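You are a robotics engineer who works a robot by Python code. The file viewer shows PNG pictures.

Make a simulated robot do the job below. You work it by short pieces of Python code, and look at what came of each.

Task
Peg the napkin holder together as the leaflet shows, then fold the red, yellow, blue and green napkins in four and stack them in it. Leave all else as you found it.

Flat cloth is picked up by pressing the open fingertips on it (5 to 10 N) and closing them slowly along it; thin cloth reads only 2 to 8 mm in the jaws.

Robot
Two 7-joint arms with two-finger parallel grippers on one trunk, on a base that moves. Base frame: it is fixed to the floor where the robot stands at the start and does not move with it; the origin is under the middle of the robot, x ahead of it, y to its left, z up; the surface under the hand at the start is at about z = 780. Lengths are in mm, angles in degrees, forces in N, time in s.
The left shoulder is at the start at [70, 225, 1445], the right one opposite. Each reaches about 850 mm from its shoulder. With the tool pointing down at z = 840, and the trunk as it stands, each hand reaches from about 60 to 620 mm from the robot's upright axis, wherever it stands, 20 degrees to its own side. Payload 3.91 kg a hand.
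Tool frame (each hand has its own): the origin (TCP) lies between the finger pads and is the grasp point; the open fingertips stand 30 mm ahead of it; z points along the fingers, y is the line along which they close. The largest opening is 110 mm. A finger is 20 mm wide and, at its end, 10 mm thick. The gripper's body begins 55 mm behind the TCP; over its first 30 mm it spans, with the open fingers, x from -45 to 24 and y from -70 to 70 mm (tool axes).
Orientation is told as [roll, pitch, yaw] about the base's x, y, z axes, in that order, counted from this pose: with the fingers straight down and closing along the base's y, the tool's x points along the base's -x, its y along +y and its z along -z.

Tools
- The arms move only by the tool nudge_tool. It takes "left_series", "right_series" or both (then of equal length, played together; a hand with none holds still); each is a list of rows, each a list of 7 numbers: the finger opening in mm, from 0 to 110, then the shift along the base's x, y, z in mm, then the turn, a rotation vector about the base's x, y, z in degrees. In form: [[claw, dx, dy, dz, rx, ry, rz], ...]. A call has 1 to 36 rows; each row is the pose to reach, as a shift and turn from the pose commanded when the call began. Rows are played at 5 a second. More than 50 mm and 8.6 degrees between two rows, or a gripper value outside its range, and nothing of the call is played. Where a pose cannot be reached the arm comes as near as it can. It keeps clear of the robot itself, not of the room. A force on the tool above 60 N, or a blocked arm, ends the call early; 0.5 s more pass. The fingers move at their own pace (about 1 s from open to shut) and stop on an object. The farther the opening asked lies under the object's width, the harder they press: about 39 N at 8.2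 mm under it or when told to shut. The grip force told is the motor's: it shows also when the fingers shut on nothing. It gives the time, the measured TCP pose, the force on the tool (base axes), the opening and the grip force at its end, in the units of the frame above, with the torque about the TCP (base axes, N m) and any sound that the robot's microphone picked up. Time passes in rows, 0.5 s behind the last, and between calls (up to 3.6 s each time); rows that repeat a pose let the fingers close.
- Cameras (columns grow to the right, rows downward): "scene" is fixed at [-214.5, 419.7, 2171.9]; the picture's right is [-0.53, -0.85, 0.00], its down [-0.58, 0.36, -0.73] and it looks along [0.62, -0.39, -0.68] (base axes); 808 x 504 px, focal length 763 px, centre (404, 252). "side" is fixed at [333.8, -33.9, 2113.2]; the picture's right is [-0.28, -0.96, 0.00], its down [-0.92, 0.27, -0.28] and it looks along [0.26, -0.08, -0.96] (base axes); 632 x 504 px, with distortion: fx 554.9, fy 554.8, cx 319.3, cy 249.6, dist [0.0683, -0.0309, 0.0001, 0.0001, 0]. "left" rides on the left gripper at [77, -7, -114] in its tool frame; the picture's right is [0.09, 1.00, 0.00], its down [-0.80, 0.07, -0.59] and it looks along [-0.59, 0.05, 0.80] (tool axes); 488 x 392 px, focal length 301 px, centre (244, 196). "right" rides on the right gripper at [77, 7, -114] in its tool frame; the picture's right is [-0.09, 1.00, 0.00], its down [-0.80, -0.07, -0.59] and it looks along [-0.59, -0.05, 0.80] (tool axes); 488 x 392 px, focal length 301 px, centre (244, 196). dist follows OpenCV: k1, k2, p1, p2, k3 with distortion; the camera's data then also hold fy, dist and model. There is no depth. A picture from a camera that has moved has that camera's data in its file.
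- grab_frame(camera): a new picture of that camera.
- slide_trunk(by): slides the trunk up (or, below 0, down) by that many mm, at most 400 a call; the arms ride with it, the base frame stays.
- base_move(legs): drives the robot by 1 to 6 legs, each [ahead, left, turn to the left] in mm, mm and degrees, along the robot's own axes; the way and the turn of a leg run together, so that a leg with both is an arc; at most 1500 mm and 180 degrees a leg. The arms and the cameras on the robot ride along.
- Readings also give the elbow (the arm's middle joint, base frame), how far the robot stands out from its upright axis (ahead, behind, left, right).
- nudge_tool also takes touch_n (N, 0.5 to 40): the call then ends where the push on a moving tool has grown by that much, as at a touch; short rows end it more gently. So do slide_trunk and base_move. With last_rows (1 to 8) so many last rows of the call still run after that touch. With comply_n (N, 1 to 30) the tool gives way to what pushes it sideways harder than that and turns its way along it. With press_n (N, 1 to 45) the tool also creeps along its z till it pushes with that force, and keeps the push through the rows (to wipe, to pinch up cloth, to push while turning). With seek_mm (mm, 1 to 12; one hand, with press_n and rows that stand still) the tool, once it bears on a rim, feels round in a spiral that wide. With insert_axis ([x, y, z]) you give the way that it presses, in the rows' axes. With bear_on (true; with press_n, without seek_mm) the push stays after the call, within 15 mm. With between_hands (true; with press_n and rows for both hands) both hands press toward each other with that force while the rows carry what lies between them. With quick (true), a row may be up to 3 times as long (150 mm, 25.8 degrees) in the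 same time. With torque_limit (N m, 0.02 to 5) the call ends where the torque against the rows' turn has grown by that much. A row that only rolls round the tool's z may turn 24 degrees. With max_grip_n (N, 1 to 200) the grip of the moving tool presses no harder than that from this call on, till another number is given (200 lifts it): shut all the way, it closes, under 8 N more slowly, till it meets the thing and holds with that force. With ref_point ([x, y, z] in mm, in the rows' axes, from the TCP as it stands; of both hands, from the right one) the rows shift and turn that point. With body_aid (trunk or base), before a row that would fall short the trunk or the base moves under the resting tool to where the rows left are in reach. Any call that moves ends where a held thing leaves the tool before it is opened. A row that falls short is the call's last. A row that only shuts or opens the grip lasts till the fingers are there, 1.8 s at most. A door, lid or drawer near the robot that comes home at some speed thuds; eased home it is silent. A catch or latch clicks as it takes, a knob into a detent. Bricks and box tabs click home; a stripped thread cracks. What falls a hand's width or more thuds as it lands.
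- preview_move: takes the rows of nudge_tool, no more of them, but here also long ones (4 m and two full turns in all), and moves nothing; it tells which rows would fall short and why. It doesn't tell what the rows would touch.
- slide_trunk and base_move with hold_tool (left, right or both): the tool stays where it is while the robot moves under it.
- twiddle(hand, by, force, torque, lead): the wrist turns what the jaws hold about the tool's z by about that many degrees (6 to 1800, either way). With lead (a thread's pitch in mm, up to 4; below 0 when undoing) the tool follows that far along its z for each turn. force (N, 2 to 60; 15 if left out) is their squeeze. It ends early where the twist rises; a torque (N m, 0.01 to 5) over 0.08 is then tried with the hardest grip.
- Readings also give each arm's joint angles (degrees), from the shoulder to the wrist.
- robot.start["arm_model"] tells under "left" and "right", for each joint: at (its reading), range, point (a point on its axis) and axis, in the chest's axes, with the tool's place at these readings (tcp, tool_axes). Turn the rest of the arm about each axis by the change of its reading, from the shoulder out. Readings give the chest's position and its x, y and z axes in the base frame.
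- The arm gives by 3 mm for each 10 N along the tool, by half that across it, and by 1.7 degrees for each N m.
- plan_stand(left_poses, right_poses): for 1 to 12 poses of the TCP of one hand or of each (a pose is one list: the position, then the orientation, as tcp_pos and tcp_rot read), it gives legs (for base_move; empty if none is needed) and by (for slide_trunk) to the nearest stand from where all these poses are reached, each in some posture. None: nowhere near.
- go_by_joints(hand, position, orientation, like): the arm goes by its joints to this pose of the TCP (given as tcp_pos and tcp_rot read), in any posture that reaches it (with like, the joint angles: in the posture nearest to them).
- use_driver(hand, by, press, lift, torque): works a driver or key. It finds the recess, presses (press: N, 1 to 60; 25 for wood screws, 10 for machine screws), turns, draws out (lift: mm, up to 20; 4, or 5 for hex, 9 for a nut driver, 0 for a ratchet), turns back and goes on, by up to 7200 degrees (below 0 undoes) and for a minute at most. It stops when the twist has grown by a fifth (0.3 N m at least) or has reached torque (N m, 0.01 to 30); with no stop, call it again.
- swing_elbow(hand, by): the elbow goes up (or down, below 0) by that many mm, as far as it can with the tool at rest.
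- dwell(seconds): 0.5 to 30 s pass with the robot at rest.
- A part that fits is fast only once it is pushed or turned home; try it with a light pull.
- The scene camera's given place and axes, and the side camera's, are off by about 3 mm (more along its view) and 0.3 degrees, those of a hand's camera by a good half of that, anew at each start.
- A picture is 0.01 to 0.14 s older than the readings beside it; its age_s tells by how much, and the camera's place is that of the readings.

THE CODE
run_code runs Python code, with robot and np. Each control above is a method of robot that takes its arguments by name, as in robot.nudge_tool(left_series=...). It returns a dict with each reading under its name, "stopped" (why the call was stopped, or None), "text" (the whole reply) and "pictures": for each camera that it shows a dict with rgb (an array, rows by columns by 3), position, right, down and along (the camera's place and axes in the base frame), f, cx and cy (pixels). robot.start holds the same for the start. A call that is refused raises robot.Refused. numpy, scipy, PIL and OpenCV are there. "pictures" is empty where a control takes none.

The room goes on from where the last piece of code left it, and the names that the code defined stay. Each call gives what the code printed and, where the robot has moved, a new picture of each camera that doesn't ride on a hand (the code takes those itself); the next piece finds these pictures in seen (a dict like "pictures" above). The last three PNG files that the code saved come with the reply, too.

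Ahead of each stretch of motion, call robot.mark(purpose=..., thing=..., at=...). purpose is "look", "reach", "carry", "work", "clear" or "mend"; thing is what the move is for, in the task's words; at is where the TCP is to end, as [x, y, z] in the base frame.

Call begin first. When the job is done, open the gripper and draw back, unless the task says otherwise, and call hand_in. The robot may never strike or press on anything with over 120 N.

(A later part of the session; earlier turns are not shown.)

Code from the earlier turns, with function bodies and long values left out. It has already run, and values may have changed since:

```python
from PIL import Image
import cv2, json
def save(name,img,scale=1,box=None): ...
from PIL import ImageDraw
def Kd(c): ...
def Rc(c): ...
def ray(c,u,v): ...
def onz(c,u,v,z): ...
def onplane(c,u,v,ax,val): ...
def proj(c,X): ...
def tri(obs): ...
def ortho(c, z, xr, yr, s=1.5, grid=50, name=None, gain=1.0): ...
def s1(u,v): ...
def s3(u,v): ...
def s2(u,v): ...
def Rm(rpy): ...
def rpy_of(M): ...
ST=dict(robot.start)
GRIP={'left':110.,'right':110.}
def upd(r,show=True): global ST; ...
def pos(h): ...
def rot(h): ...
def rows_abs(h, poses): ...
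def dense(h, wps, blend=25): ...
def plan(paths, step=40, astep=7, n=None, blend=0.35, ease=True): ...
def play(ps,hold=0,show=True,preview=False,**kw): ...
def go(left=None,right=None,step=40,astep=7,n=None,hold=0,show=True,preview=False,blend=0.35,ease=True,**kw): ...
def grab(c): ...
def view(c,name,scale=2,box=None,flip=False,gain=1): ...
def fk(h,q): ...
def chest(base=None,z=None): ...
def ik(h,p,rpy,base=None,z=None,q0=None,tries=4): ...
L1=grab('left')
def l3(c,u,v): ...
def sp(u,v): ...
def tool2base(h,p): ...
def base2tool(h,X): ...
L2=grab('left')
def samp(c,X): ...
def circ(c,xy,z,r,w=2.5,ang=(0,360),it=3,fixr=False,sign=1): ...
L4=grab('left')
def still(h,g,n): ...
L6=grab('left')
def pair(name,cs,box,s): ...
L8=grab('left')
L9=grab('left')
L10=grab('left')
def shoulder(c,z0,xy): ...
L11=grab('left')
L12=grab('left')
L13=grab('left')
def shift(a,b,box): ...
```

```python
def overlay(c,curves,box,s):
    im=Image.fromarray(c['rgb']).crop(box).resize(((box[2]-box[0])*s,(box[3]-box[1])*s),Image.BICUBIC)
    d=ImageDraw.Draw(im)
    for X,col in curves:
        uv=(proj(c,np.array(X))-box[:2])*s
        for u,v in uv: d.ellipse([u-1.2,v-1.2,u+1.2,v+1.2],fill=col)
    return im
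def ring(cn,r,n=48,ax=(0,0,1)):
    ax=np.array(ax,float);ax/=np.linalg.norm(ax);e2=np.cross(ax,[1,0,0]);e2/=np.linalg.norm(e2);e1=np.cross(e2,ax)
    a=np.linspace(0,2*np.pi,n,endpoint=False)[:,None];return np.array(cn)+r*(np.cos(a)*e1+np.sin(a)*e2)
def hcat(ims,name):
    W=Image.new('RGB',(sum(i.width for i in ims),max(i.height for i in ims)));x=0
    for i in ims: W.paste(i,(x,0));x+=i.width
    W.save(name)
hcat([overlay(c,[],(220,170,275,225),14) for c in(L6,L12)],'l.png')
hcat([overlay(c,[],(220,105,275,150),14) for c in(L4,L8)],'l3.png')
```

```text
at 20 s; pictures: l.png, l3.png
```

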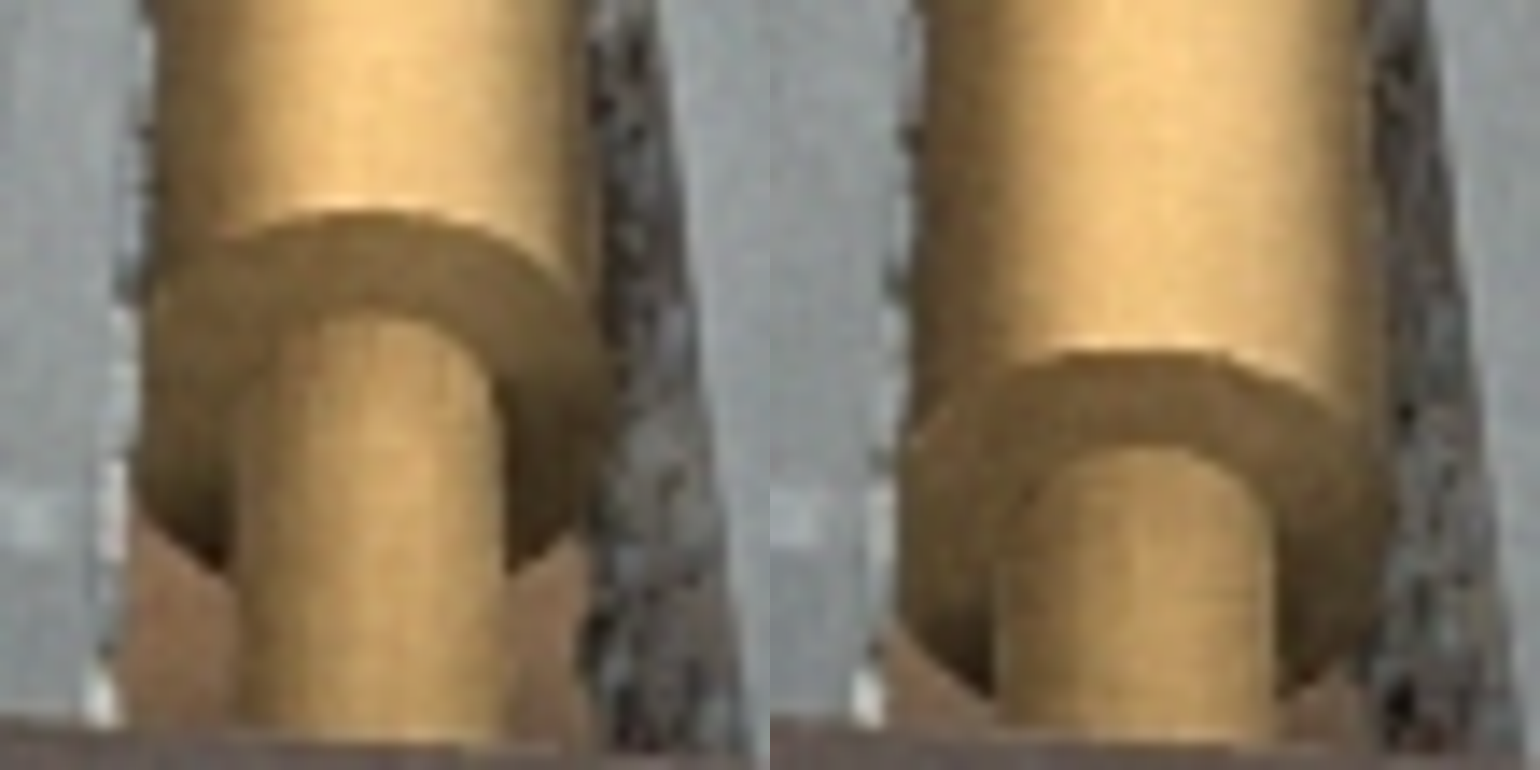

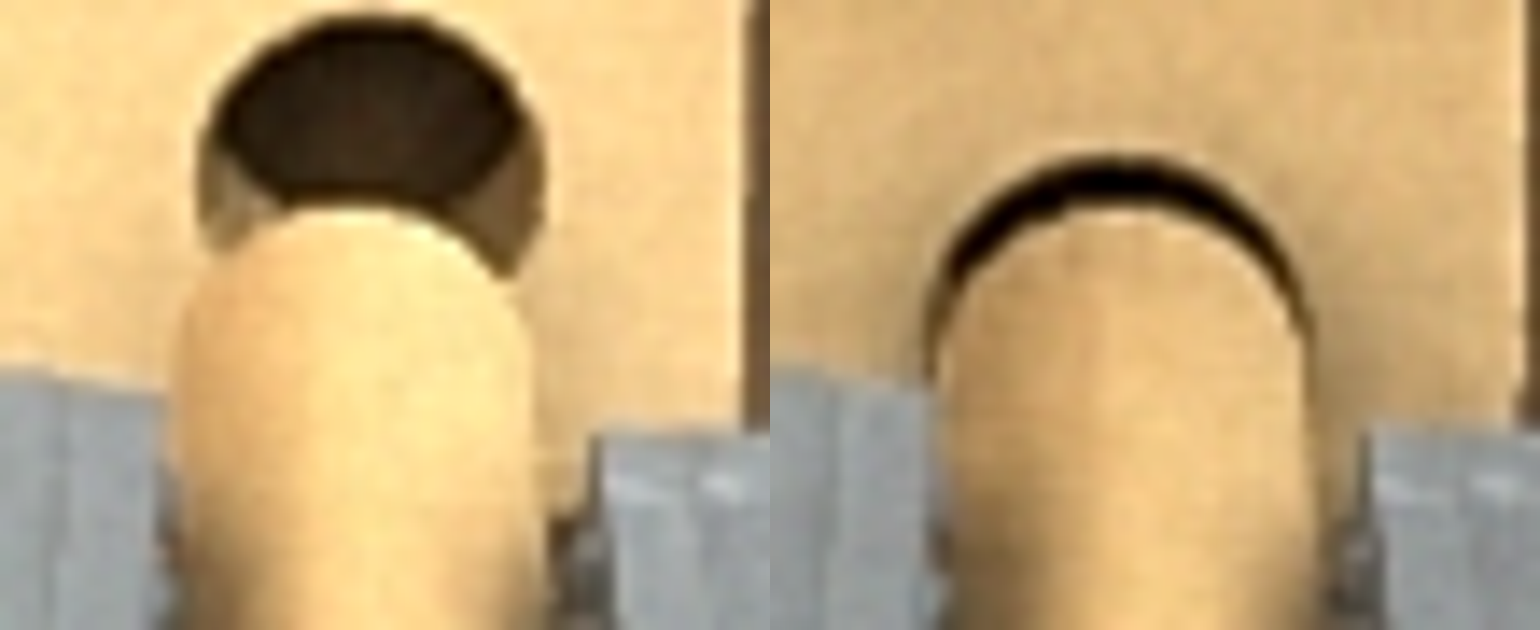

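```python
robot.mark(purpose='mend',thing='first post',at=[609,82,842])
r=upd(robot.nudge_tool(left_series=[[0,-1,0,-4,0,0,0],[26,-2,0,-4,0,0.5,0],[26,-3,0,-2,0,1,0],[26,-3,0,1,0,1,0]]))
L14=grab('left')
hcat([overlay(c,[],(215,105,280,225),8) for c in(L6,L12,L14)],'l.png')
print(circ(L14,(609,82.5),798,8.3,ang=(100,260),w=2,fixr=True,sign=1))
```

```text
t 21.4 stopped: None
  left pos [608.5  81.9 843.3] rot [ 0.1  0.1 -0.5] F [ 0.1 -0.1 -1.8] gap 25.9 grip 0.0
  right pos [ 387.6 -216.4  853.8] rot [0.  0.1 0. ] F [ 0.3  1.4 -1.1] gap 110.0 grip 0.3
   left joints allow a turn about the tool's z of : [250.0, -60.0]
(array([609.04,  82.81]), 8.3, 0.21)
at 21 s; pictures: scene, side, l.png
```

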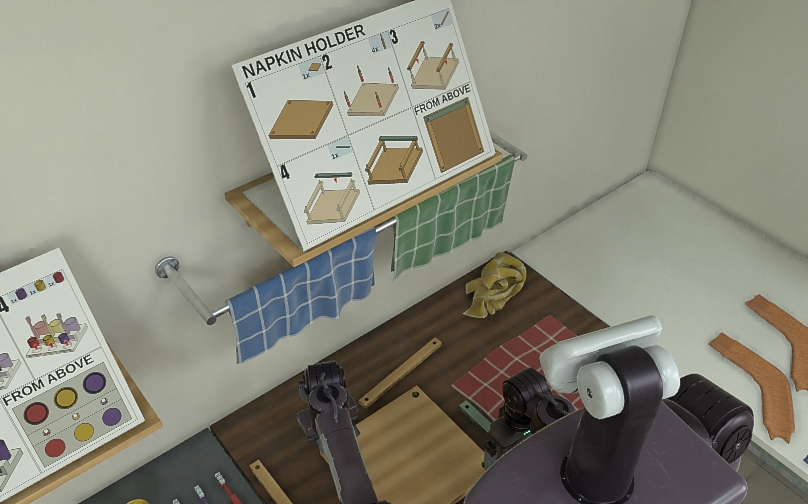

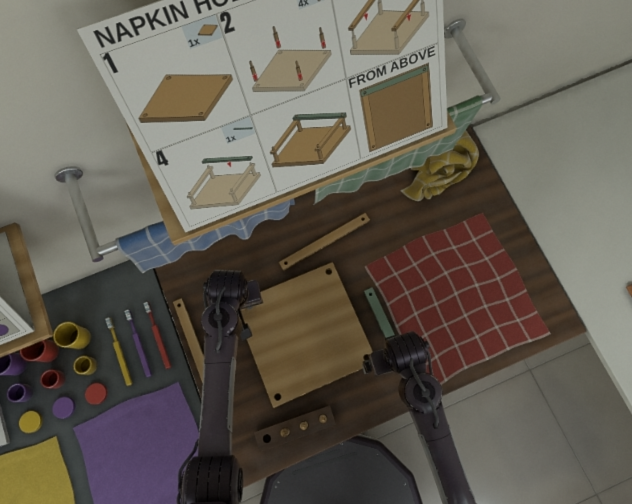

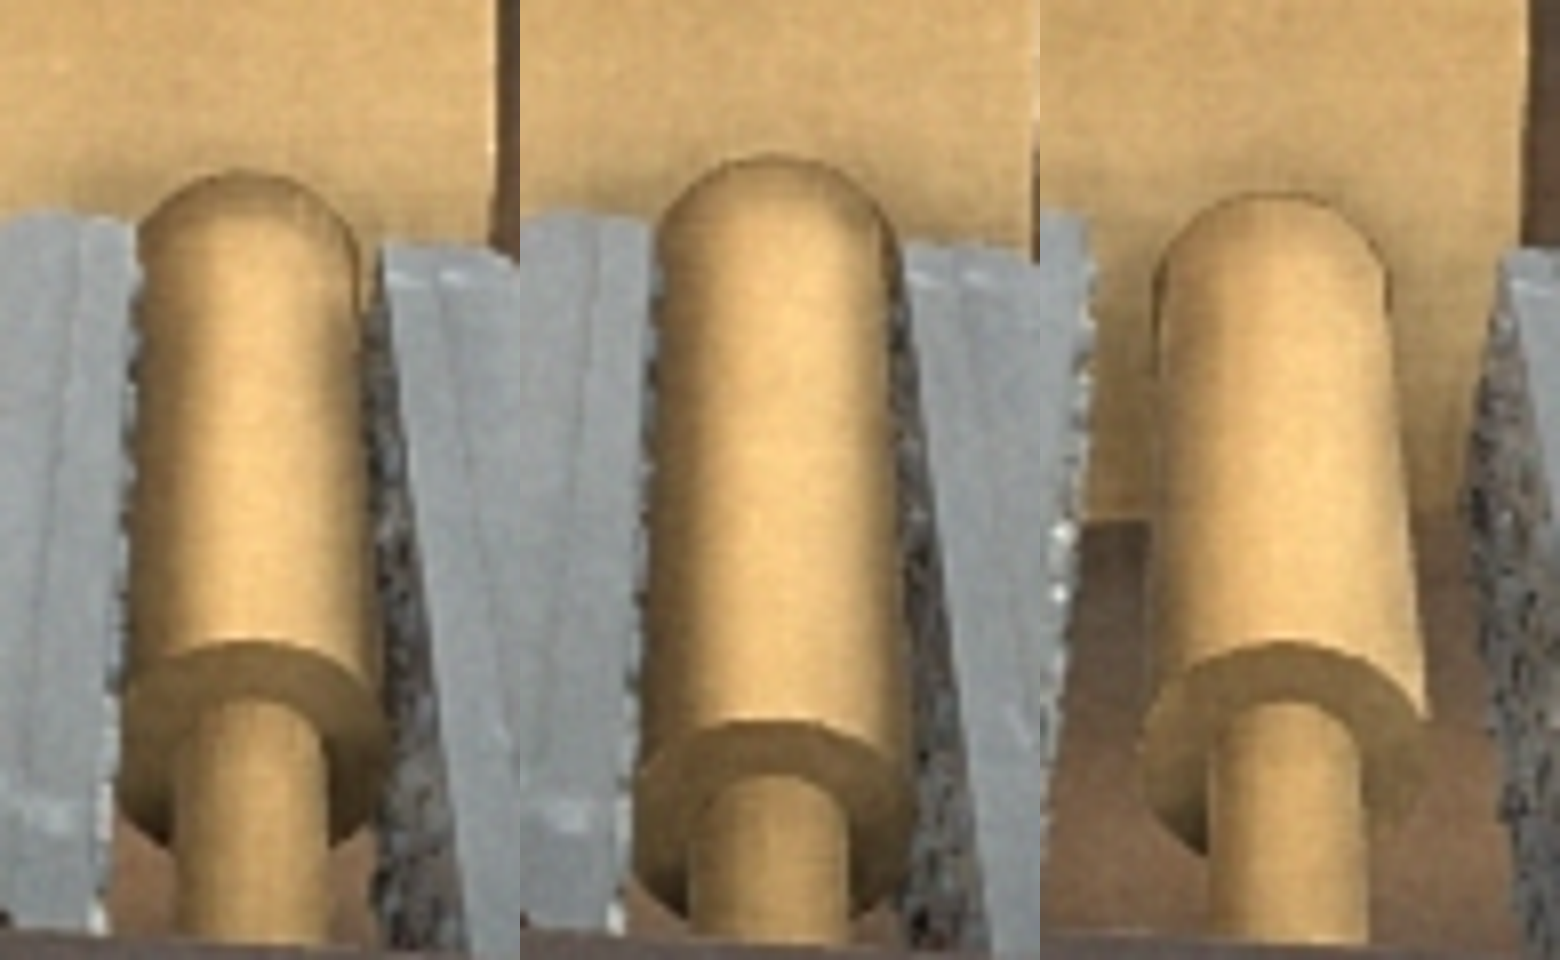

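```python
robot.mark(purpose='work',thing='first post',at=[608.5,82,843])
r=upd(robot.nudge_tool(left_series=[[0,0,0,0,0,0,0]]))
r=upd(robot.nudge_tool(left_series=[[0,-1.2,0.3,-5,0,0.1,0],[0,-2.4,0.6,-10,0,0.2,0],[0,-3.6,0.9,-15,0,0.3,0],[0,-3.6,0.9,-15,0,0.3,0]]))
L15=grab('left')
hcat([overlay(c,[],(215,105,280,225),8) for c in(L14,L15)],'l.png')
```

```text
t 22.5 stopped: None
  left pos [608.2  81.9 843.4] rot [ 0.   0.1 -0.5] F [ 0.  -0.8 -1.4] gap 15.0 grip 39.4
  right pos [ 387.5 -216.6  853.7] rot [0.  0.1 0. ] F [ 0.4  1.5 -1.3] gap 110.0 grip 0.1
   left_mean force : [-0.03, -0.46, -1.5]
   right_mean force : [0.38, 1.51, -1.16]
   left joints allow a turn about the tool's z of : [250.0, -70.0]
t 23.4 stopped: None
  left pos [608.   82.  843.1] rot [-0.2 -0.2 -0.1] F [-2.3  0.5 26.7] gap 15.0 grip 39.5
  right pos [ 385.9 -216.7  854.2] rot [0. 0. 0.] F [ 1.1  1.1 -2.3] gap 110.0 grip 0.1
   left joints allow a turn about the tool's z of : [240.0, -60.0]
at 23 s; pictures: scene, side, l.png
```

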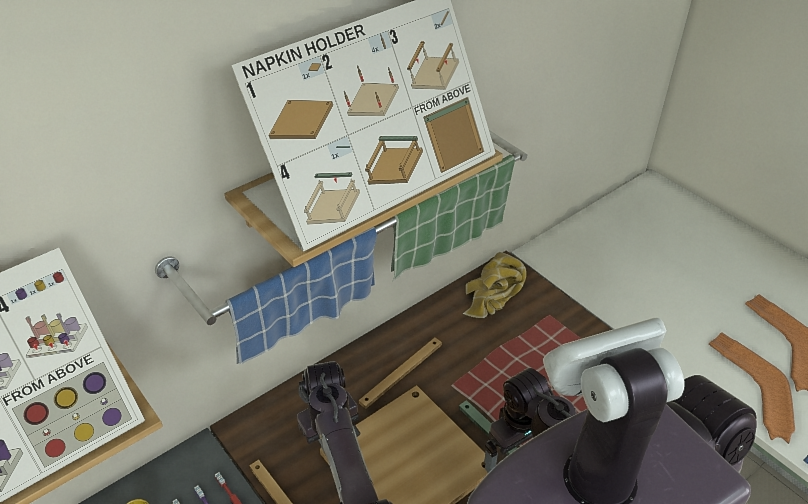

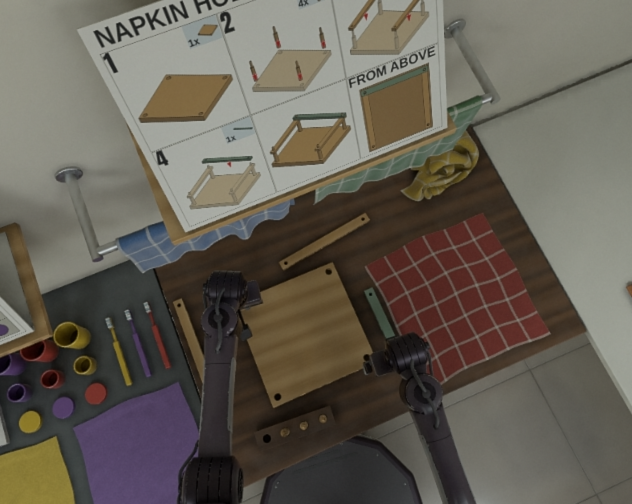

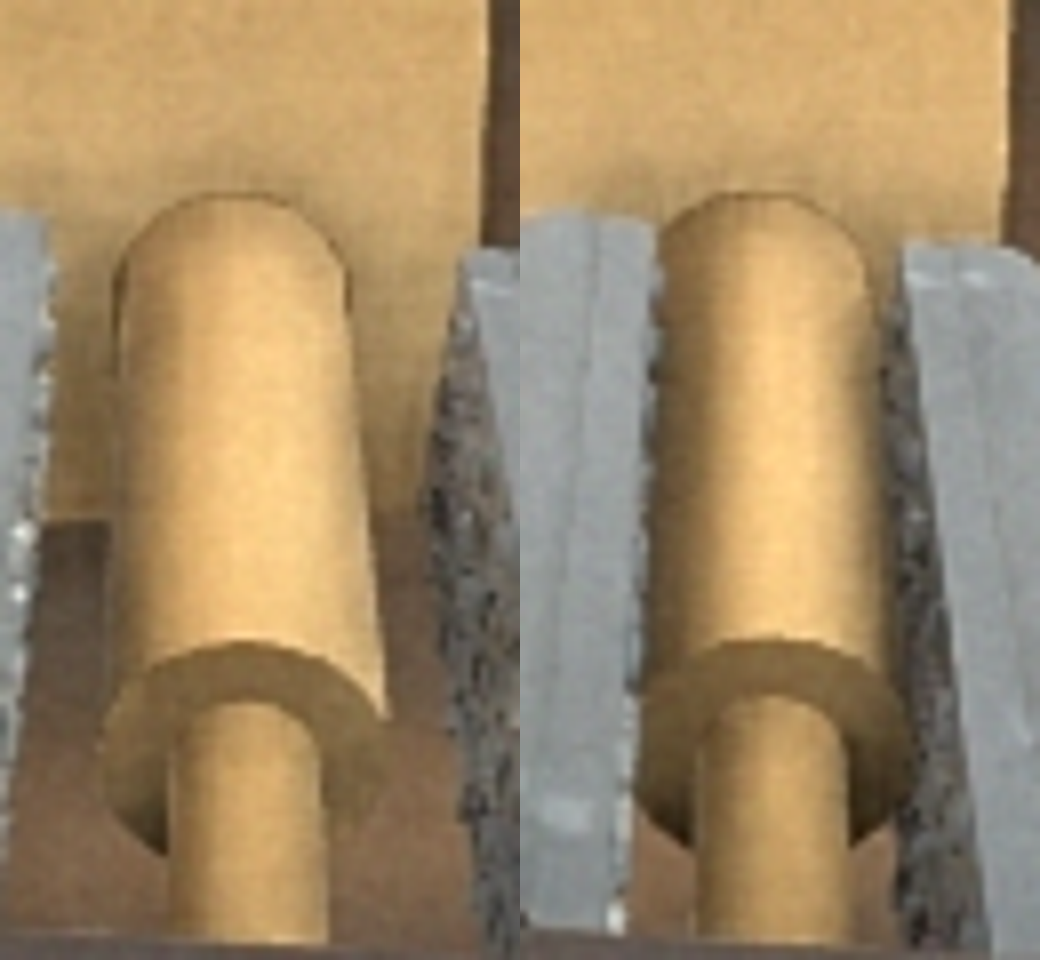

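```python
r=upd(robot.nudge_tool(left_series=[[0,1.8,-0.45,7.5,0,-0.15,0],[0,3.6,-0.9,15,0,-0.3,0],[0,3.6,-0.9,19.5,0,-0.3,0],[0,3.6,-0.9,19.5,0,-0.3,0]]))
L16=grab('left')
hcat([overlay(c,[],(215,105,280,225),8) for c in(L15,L16)],'l.png')
print('rim',shift(L15,L16,(228,118,268,134)),'loose rail on the table',shift(L15,L16,(425,185,470,225)))
for c in(L15,L16): print(circ(c,(609,82.5),798,8.3,ang=(120,240),w=2,fixr=True,sign=1))
```

```text
t 24.4 stopped: None
  left pos [608.6  82.1 848.2] rot [-0.3  0.4 -0.1] F [ 0.3 -0.5 -1.4] gap 14.8 grip 39.3
  right pos [ 387.3 -216.6  854. ] rot [0.1 0.1 0. ] F [ 0.3 -0.2 -1.1] gap 110.0 grip 0.0
   left joints allow a turn about the tool's z of : [250.0, -70.0]
rim (-0.4, -3.3, 0.954) loose rail on the table (-2.65, -3.55, 0.996)
(array([608.75,  82.95]), 8.3, 0.15)
(array([608.74,  82.94]), 8.3, 0.1)
at 24 s; pictures: scene, side, l.png
```

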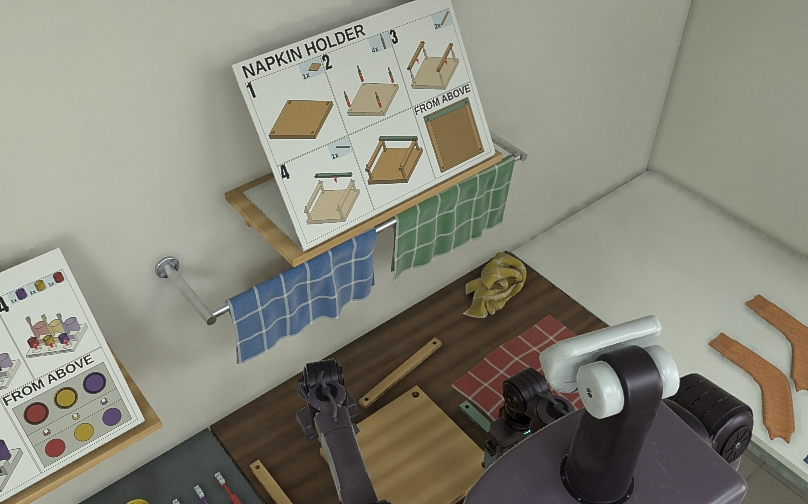

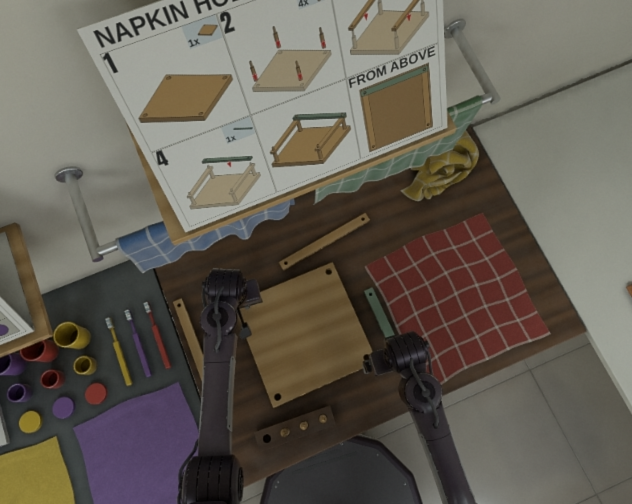

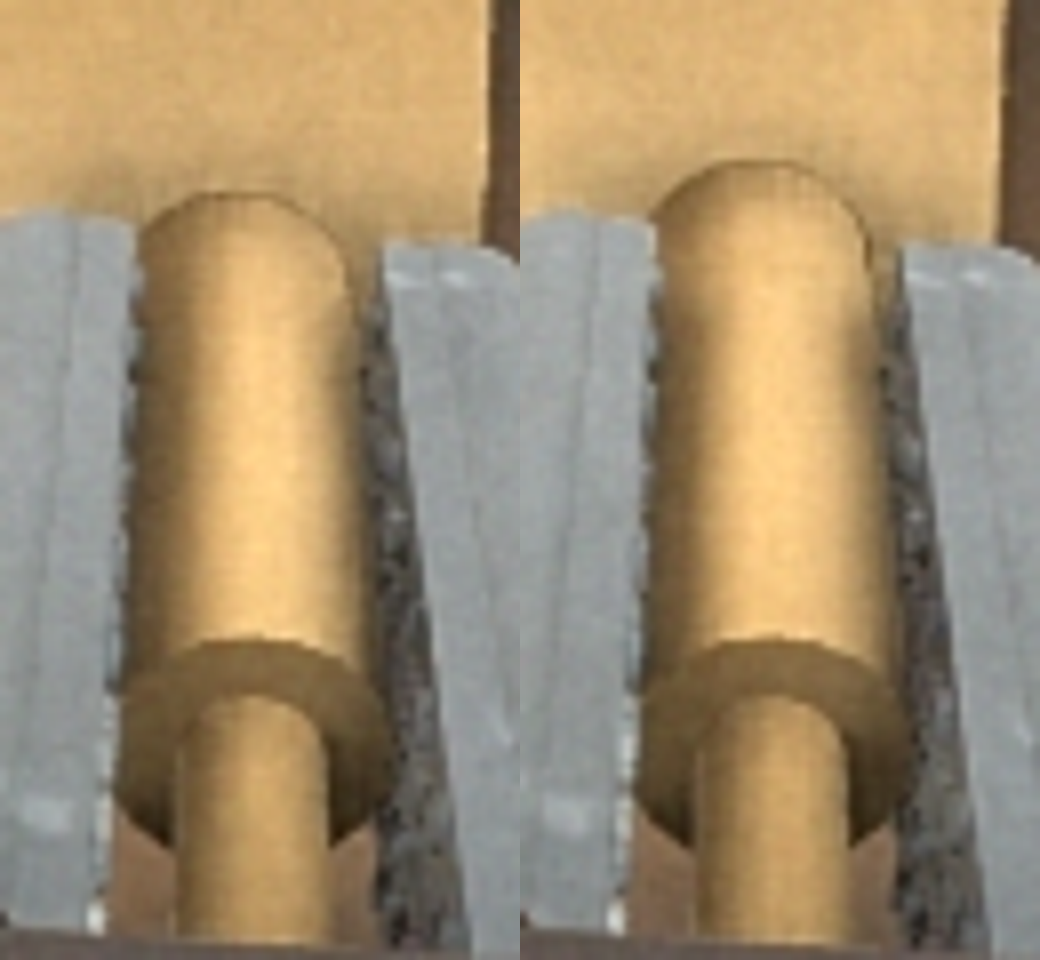

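```python
r=upd(robot.nudge_tool(left_series=[[0,-0.5,0,-5,0,0,0],[0,-1,0,-8,0,0,0],[0,-0.4,0,-5,0,0,0]]),show=False)
robot.mark(purpose='clear',thing='first post',at=[570,80,850])
r=upd(robot.nudge_tool(left_series=[[32,0,0,0,0,0,0]]),show=False);GRIP['left']=32
robot.mark(purpose='reach',thing='second post',at=[309.8,56.4,843])
go(left=[((570,82,852),(0,0,0),32),((420,58,856),None,32),((352,56.4,848),None,32)],step=40)
L17=grab('left');view(L17,'l.png',3)
print('NL',circ(L17,(386.5,53.5),798,8.3))
```

```text
t 29.0 stopped: None
  left pos [351.8  56.5 848.5] rot [0.3 0.1 0. ] F [0.5 0.9 0.4] gap 31.9 grip 0.1
  right pos [ 388.  -216.3  853.6] rot [0.  0.1 0. ] F [ 0.8  0.5 -0.4] gap 110.0 grip 0.0
   left joints allow a turn about the tool's z of : [50.0, -190.0]
NL (array([387.08,  56.02]), 8.42, 0.1)
at 29 s; pictures: scene, side, l.png
```

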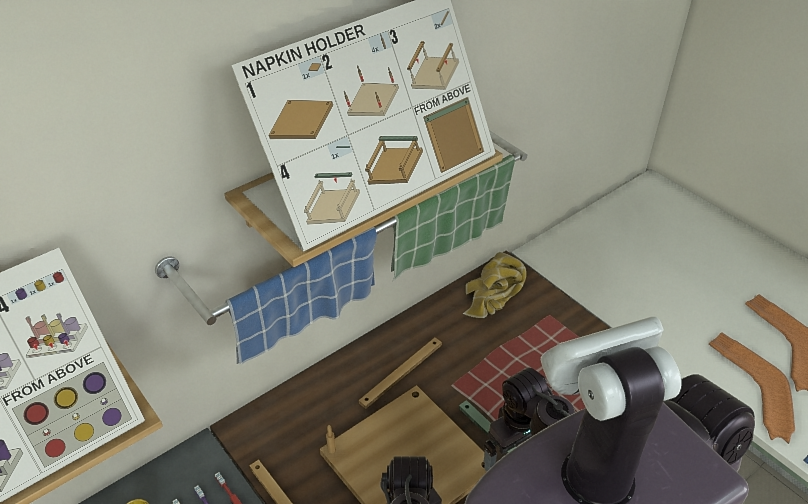

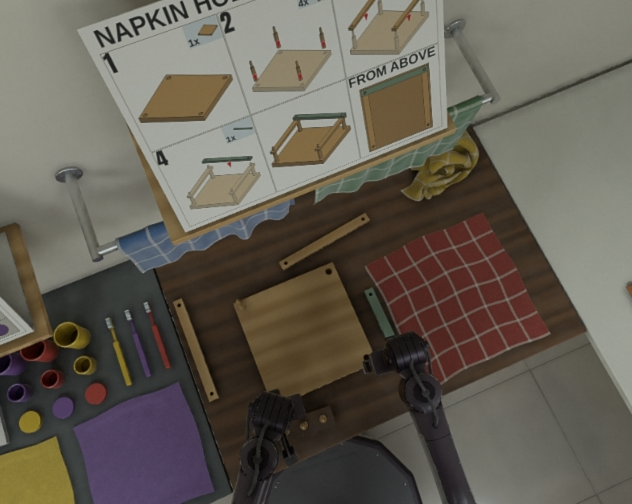

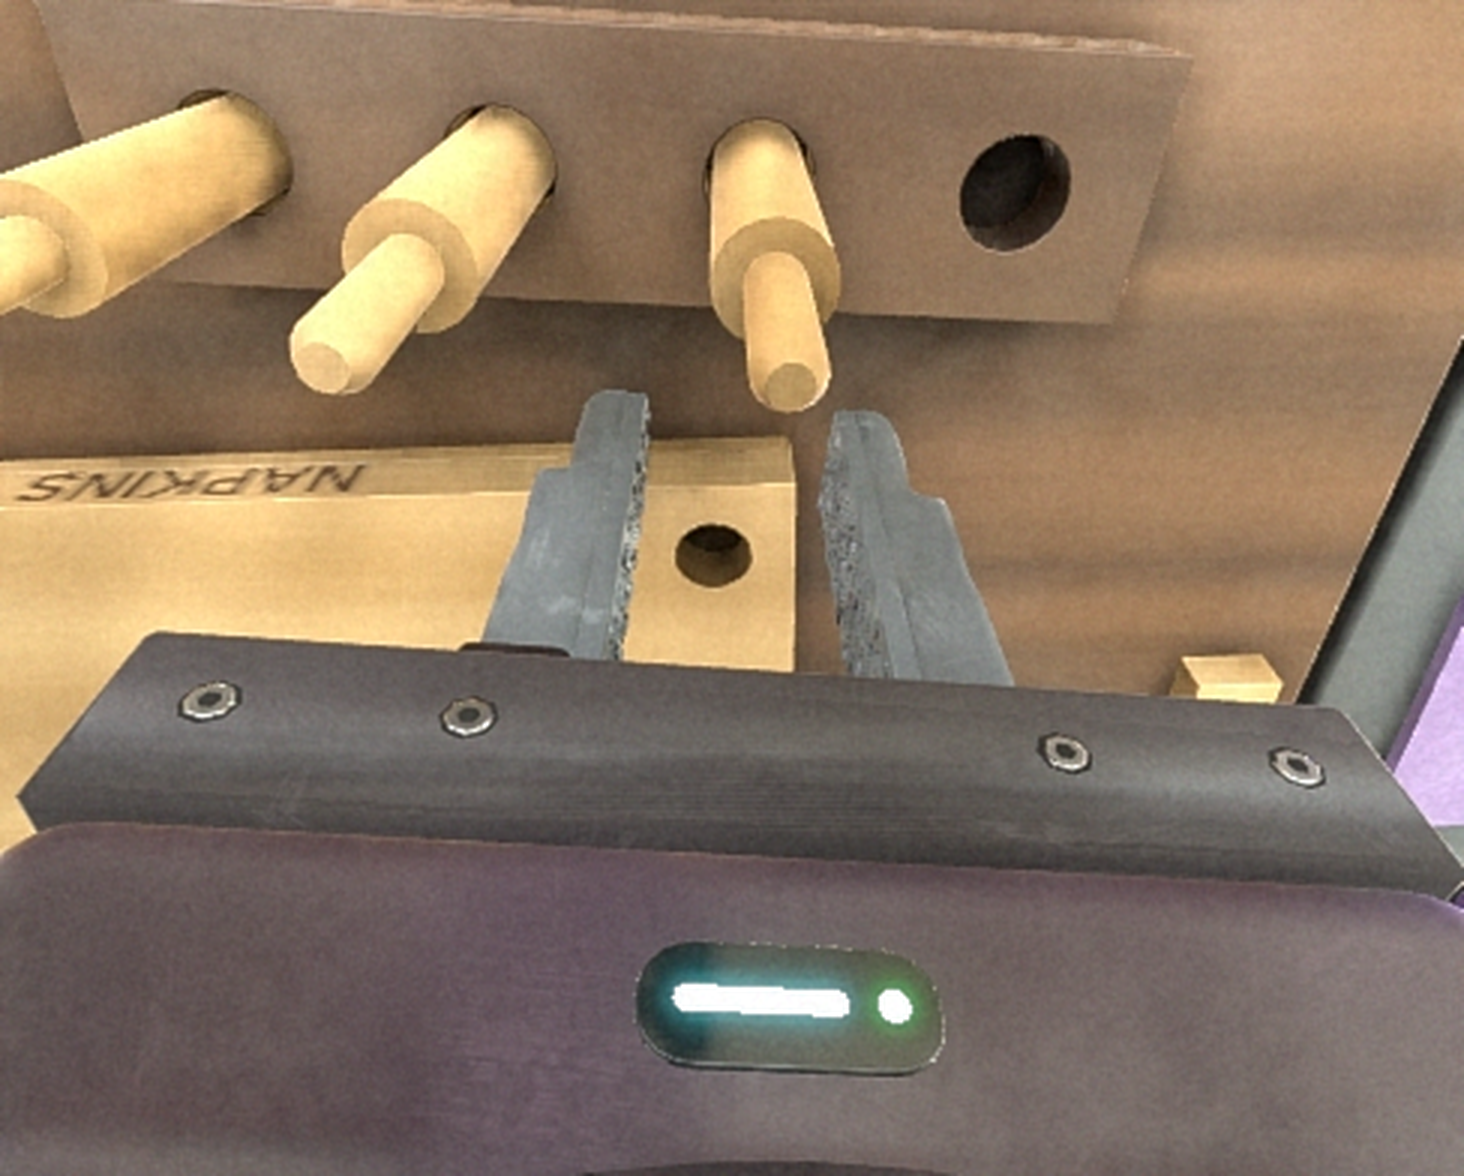

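```python
print('top2',tri([l3(L1,572,319),l3(L17,790,385)]),'top3',tri([l3(L1,381,309),l3(L17,322,368)]))
print('sh2',tri([l3(L2,443,560),l3(L17,774,280)]),'sh3',tri([l3(L2,133,551),l3(L17,410,265)]))
for z in(799,801,803): print(z,'foot2',onz(L17,760/3,173/3,z).round(1),'hole1',circ(L17,onz(L17,1015/3,192/3,z),z,8.8))
print('plate corner',tri([l3(L1,650,397),l3(L17,796,482)]),tri([l3(L1,647,375),l3(L17,790,437)]))
```

```text
top2 (array([307.7,  58.1, 885.1]), [0.1, 0.1]) top3 (array([311.1,  13.6, 881.4]), [0.7, 0.7])
sh2 (array([309.3,  58.2, 850.6]), [0.1, 0.1]) sh3 (array([310.9,  14.1, 851.8]), [0.0, 0.0])
799 foot2 [307.7  57.8 799. ] hole1 (array([307.28, 101.54]), 9.32, 0.09)
801 foot2 [307.3  57.7 801. ] hole1 (array([306.88, 100.91]), 9.21, 0.09)
803 foot2 [306.9  57.6 803. ] hole1 (array([306.46, 100.27]), 9.09, 0.09)
plate corner (array([366.1,  71.8, 798.4]), [0.5, 0.5]) (array([361.6,  70.2, 788.5]), [0.3, 0.3])
at 29 s; pictures: none, as the robot has not moved
```

```python
go(left=[((308.3,57,843),(0,0,0),32)],step=25,show=False)
r=upd(robot.nudge_tool(left_series=[[0,0,0,0,0,0,0]]));GRIP['left']=0
robot.mark(purpose='carry',thing='second post',at=[386.7,55.1,843])
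p=pos('left')
go(left=[((p[0],p[1],872),None,0),((p[0]+15,p[1],882),None,0),((375,55.1,880),None,0),((386.7,55.1,867),None,0)],step=25,blend=0.25)
L18=grab('left')
print('NL',circ(L18,(387,56),798,8.3,ang=(100,260),w=2))
hcat([overlay(c,[],(215,95,280,225),7) for c in(L8,L18)],'l.png')
```

```text
t 31.4 stopped: None
  left pos [308.2  56.6 842.8] rot [ 0.  -0.3  0. ] F [ 0.5 -0.4  1.1] gap 14.7 grip 38.9
  right pos [ 387.5 -216.2  853.8] rot [0.  0.1 0. ] F [ 0.1  0.9 -0.9] gap 110.0 grip 0.1
   left_mean force : [0.67, 0.14, -0.09]
   right_mean force : [0.16, 0.92, -0.82]
   left joints allow a turn about the tool's z of : [200.0, -190.0]
t 33.1 stopped: None
  left pos [387.2  54.9 866.4] rot [ 0.  -0.1 -0.1] F [-0.2  1.4 -0.8] gap 14.7 grip 38.9
  right pos [ 387.4 -216.4  853.8] rot [0.  0.1 0. ] F [ 0.2  1.6 -0.9] gap 110.0 grip 0.1
   left joints allow a turn about the tool's z of : [10.0, -200.0]
NL (array([387.26,  55.71]), 8.37, 0.09)
at 33 s; pictures: scene, side, l.png
```

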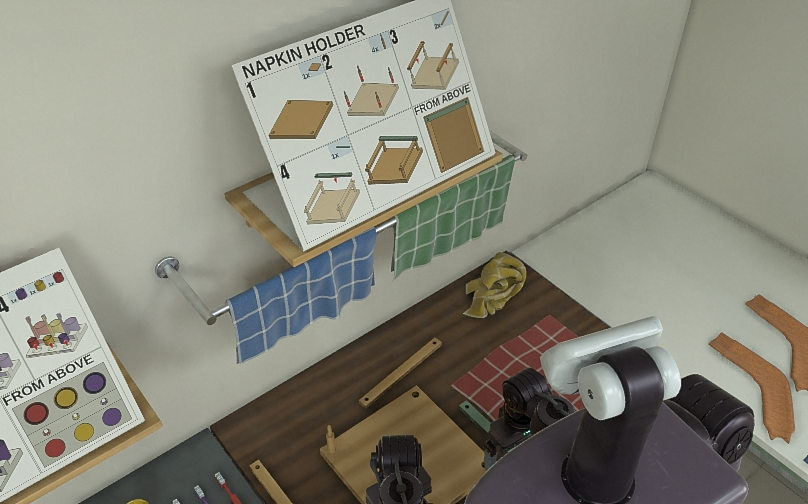

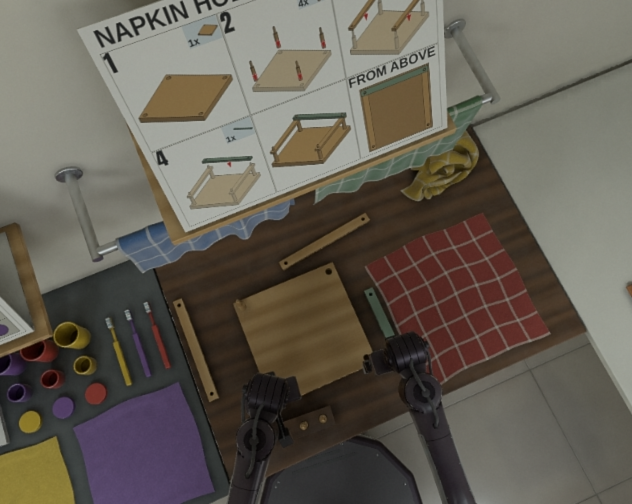

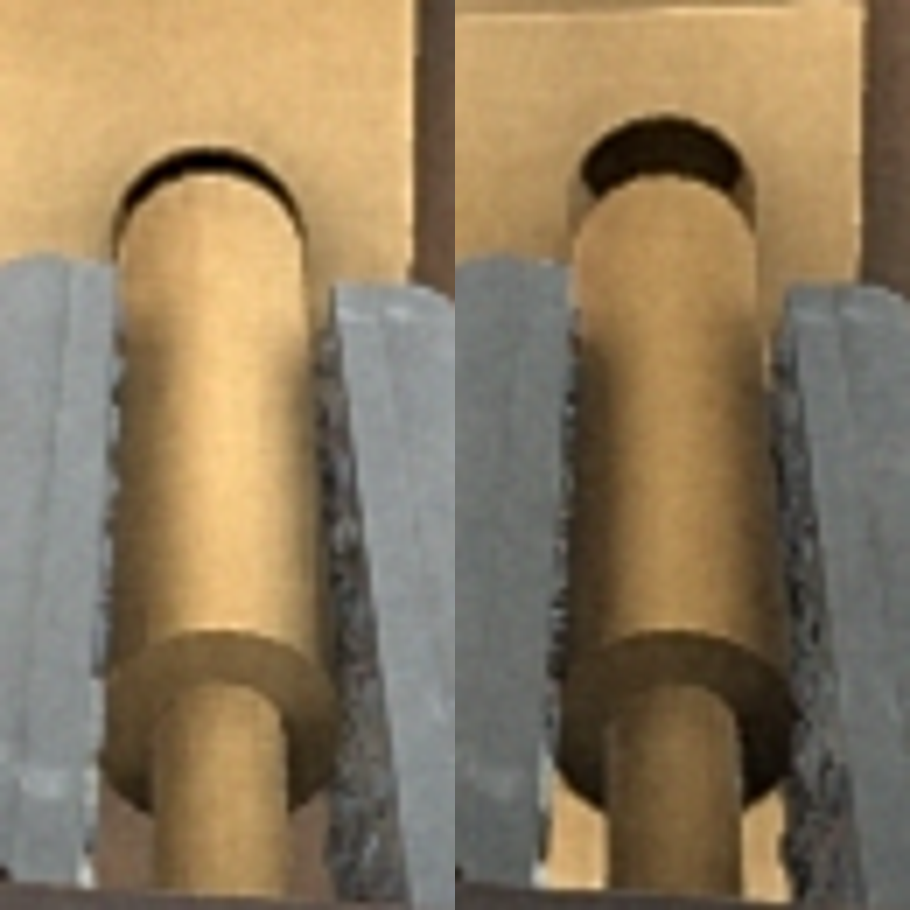

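```python
robot.mark(purpose='work',thing='second post',at=[386.9,54.8,843])
go(left=[((386.9,54.8,843),None,0),((386,54.8,835),None,0)],step=6,ease=False,touch_n=15)
L19=grab('left')
hcat([overlay(c,[],(215,95,280,225),7) for c in(L15,L19)],'l.png')
```

```text
t 35.0 stopped: stopped in row 6 (left hand): the force on the tool changed by as much as was asked; the commanded pose now lies on the row's line, as far along as the tool got
  left pos [386.5  54.6 843.8] rot [ 0.1  0.1 -0.1] F [-2.1  0.4  4.5] gap 14.7 grip 38.6
  right pos [ 387.5 -216.3  853.8] rot [0.  0.1 0. ] F [-0.9  0.1 -0.3] gap 110.0 grip 0.1
   left joints allow a turn about the tool's z of : [160.0, -200.0]
   stopped in row 6 (left hand) : the force on the tool changed by as much as was asked; the commanded pose now lies on the row's line, as far along as the tool got
at 35 s; pictures: scene, side, l.png
```

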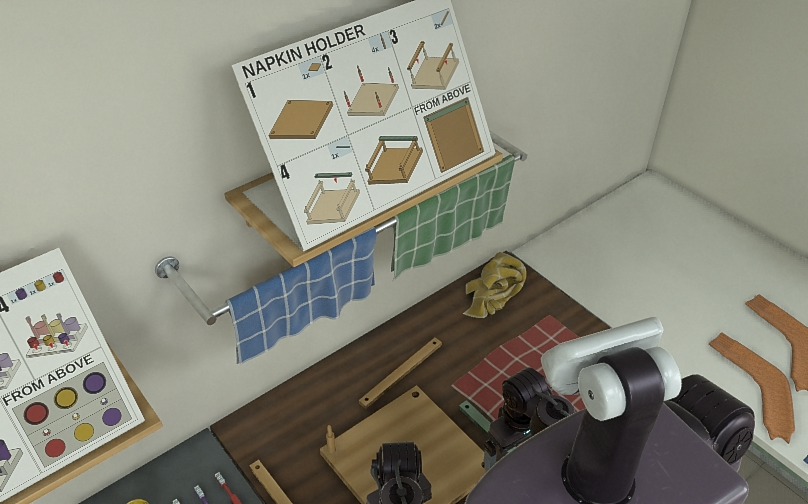

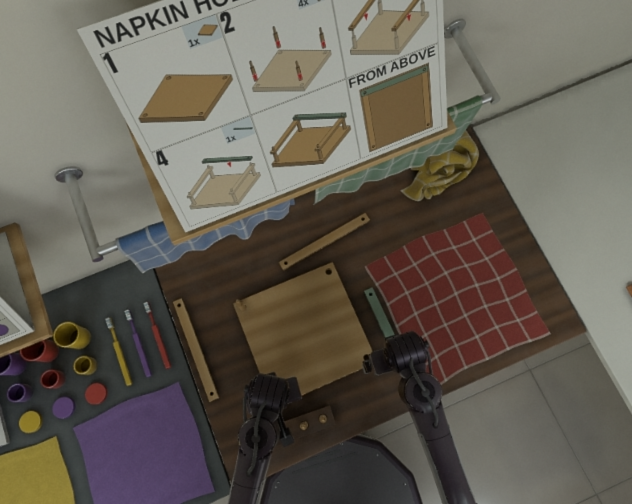

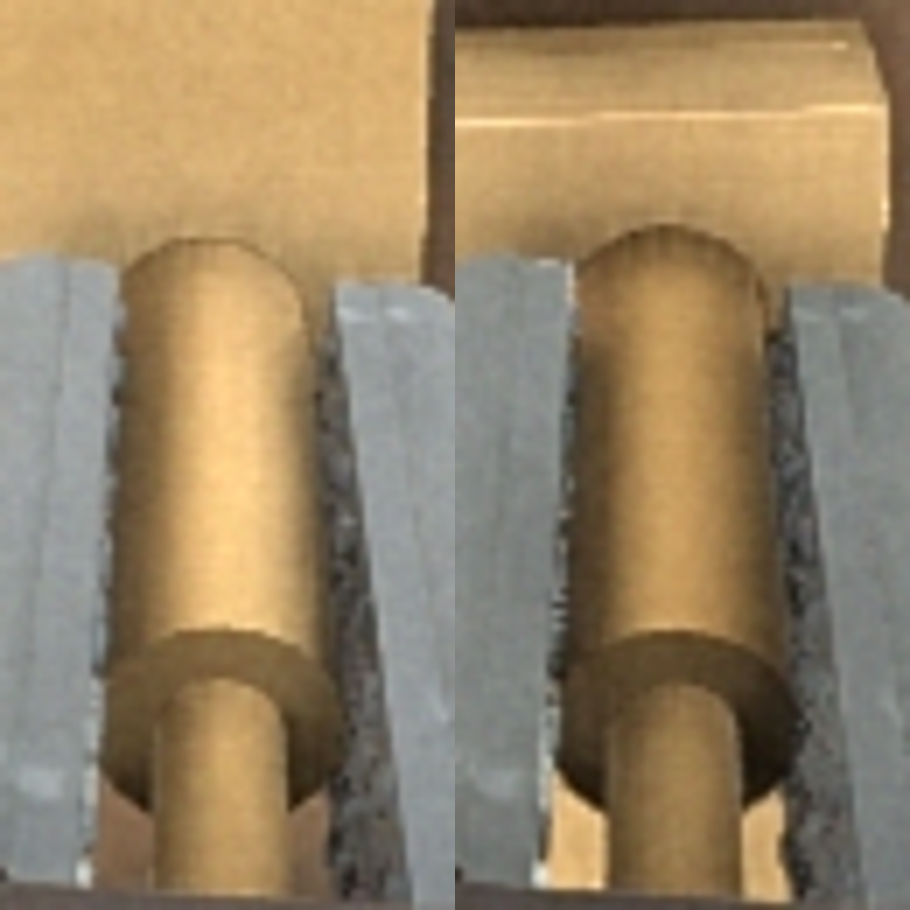

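```python
robot.mark(purpose='clear',thing='second post',at=[520,214,880])
r=upd(robot.nudge_tool(left_series=[[32,0,0,1.5,0,0,0]]),show=False);GRIP['left']=32
robot.mark(purpose='reach',thing='third post',at=[312.5,-32,843])
go(left=[((430,58,852),(0,0,0),32),((480,170,875),(0,0,3),42),((520,213,880),(0,0,5),46)],
   right=[((387,-205,856),(0,0,0),90),((375,-80,856),None,40),((356,-32,850),None,32)])
R3=grab('right');view(R3,'r.png',3)
L20=grab('left');view(L20,'l.png',2)
```

```text
t 37.4 stopped: stopped in row 6 (left hand): the arm was blocked (arm near the robot's body); the commanded pose is now the measured one
  left pos [462.9 132.  867.7] rot [-0.3  0.1  1.6] F [-0.4 -0.3 -1.2] gap 44.7 grip 0.1
  right pos [ 378.5 -122.8  856.6] rot [-0.2  0.2 -0.2] F [ 1.8  1.4 -0.4] gap 34.7 grip 0.1
   left joints allow a turn about the tool's z of : [0.0, -210.0]
   right joints allow a turn about the tool's z of : [200.0, -10.0]
   stops so far : 1
   stopped in row 6 (left hand) : the arm was blocked (arm near the robot's body); the commanded pose is now the measured one
at 37 s; pictures: scene, side, r.png, l.png
```

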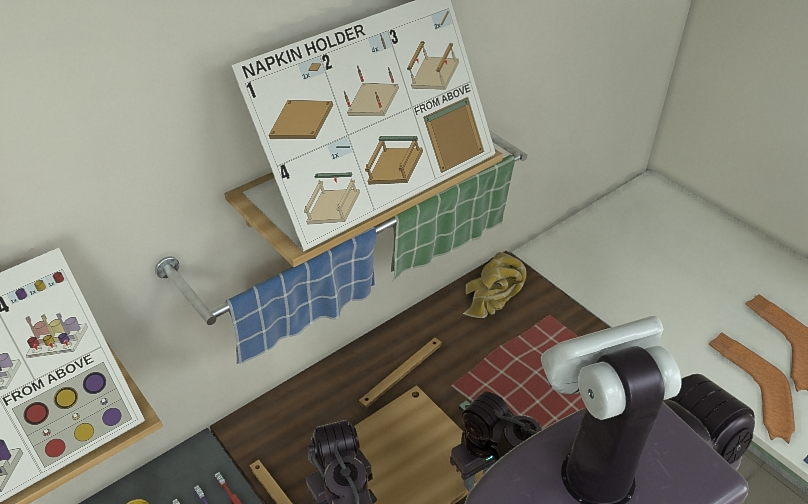

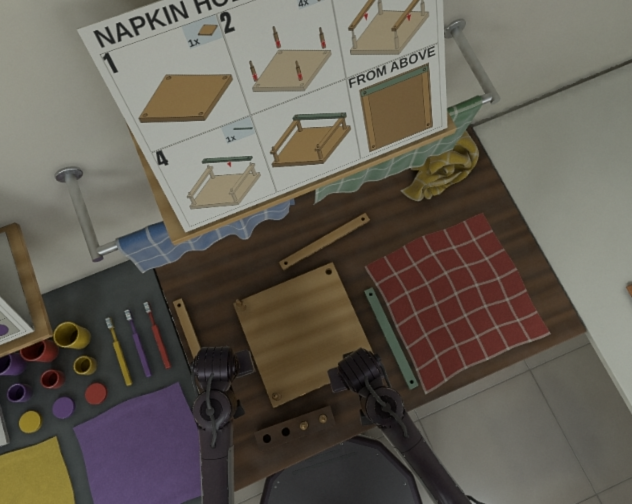

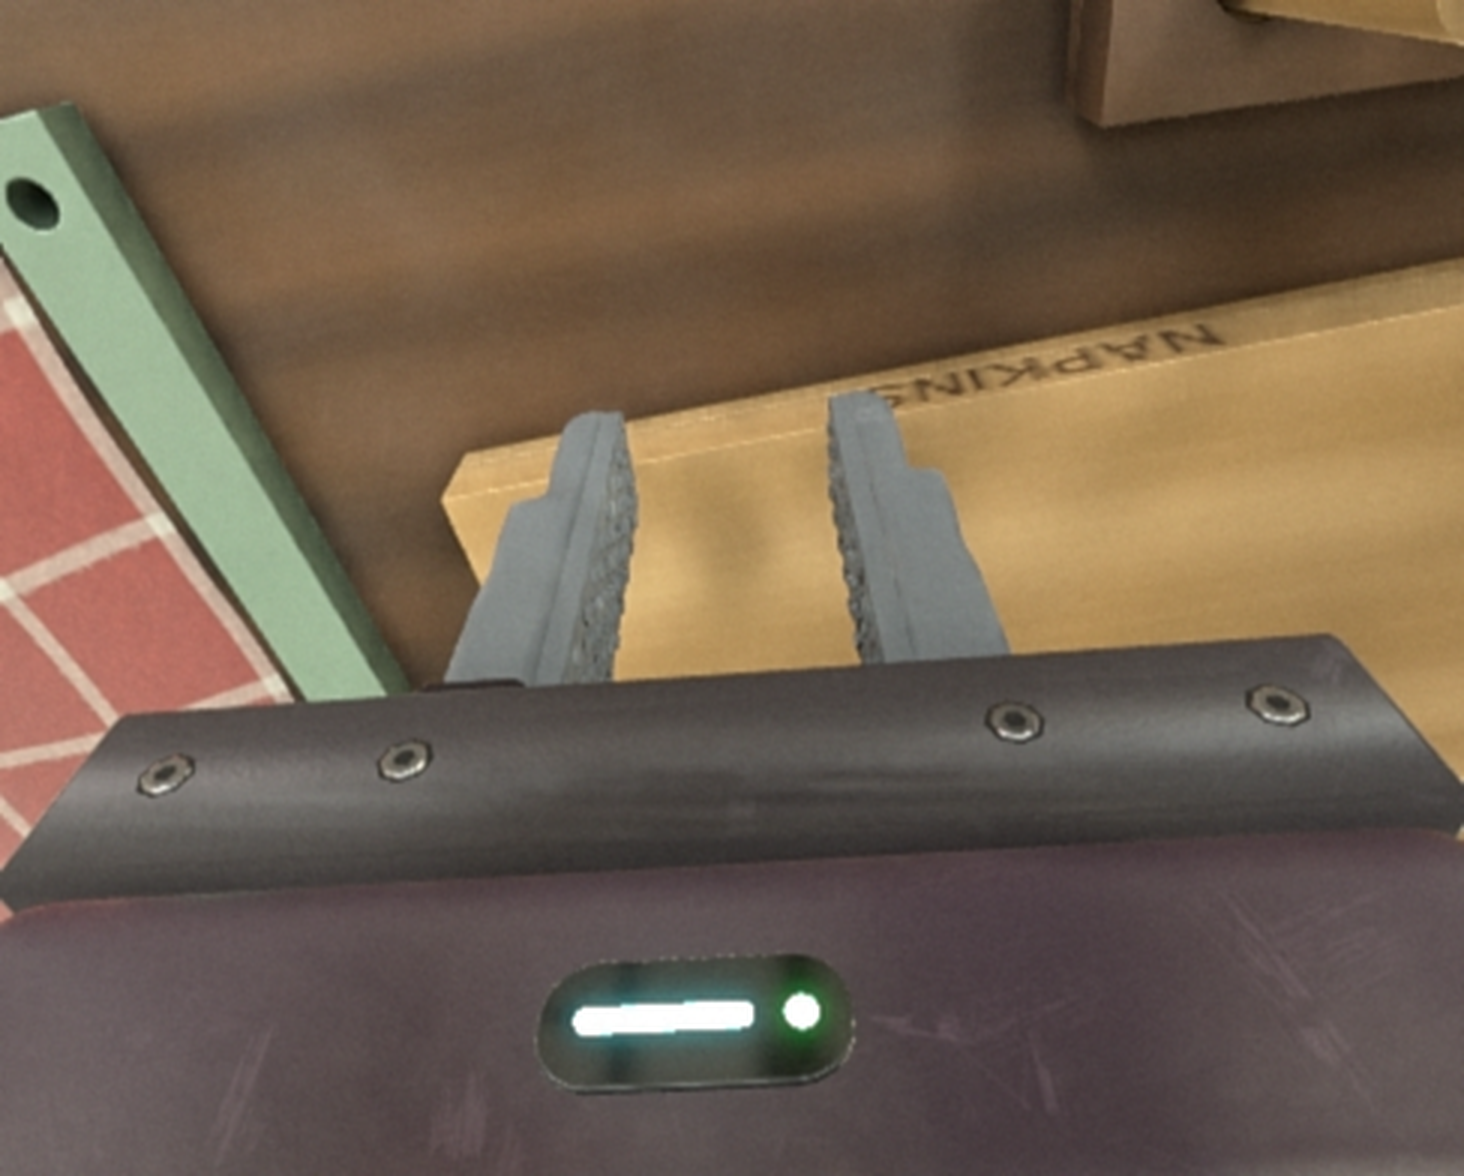

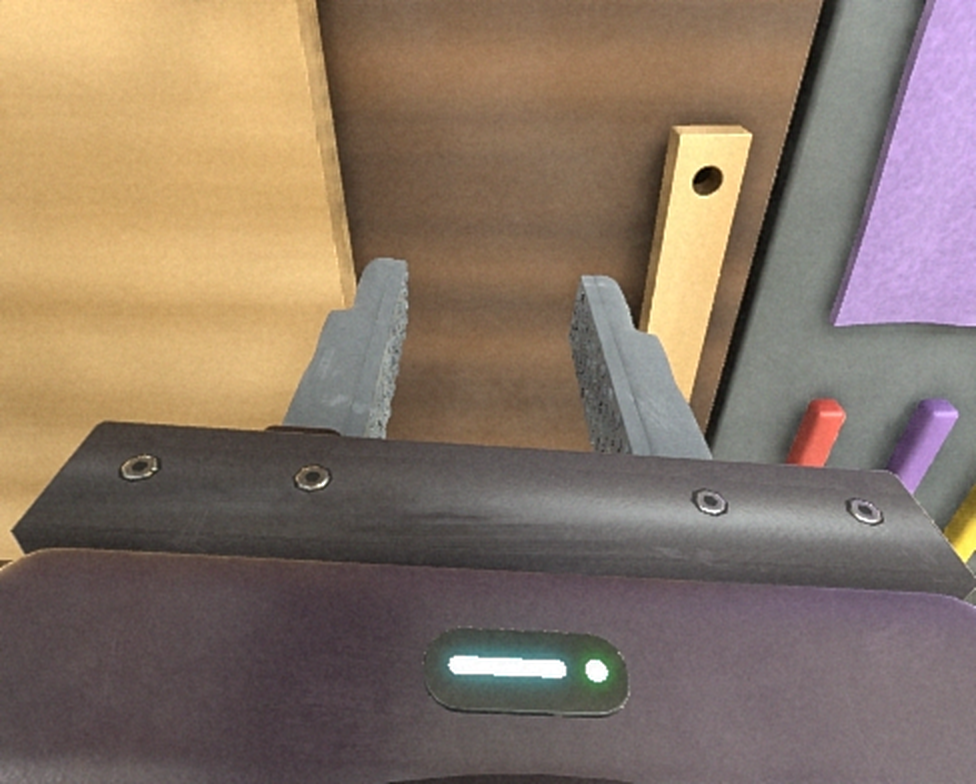

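```python
def arms():
    for h in('left','right'): print(h,ST[h+'_joint angles'],'elbow',ST[h+'_elbow'])
    print('chest',ST['chest position'],'base',ST['robot x, y, heading'],'out',ST['stands out'])
arms()
GRIP['left']=45;GRIP['right']=35
go(left=[((520,213,880),(0,0,5),46)],preview=True)
go(right=[((356,-32,850),(0,0,0),32),((312,-32,843),(0,0,0),32)],preview=True)
```

```text
left [4.0, -1.6, -11.8, 93.9, -3.3, -98.0, 16.8] elbow [110.0, 212.0, 1027.0]
right [-9.9, 4.0, -19.3, 107.2, 2.4, -96.7, 17.5] elbow [37.0, -239.0, 1027.0]
chest [2.6, -1.8, 1324.9] base [-1.7, 1.5, -0.1] out [510.0, 260.0, 280.0, 300.0]
every row is in reach
every row is in reach
at 37 s; pictures: scene, side
```

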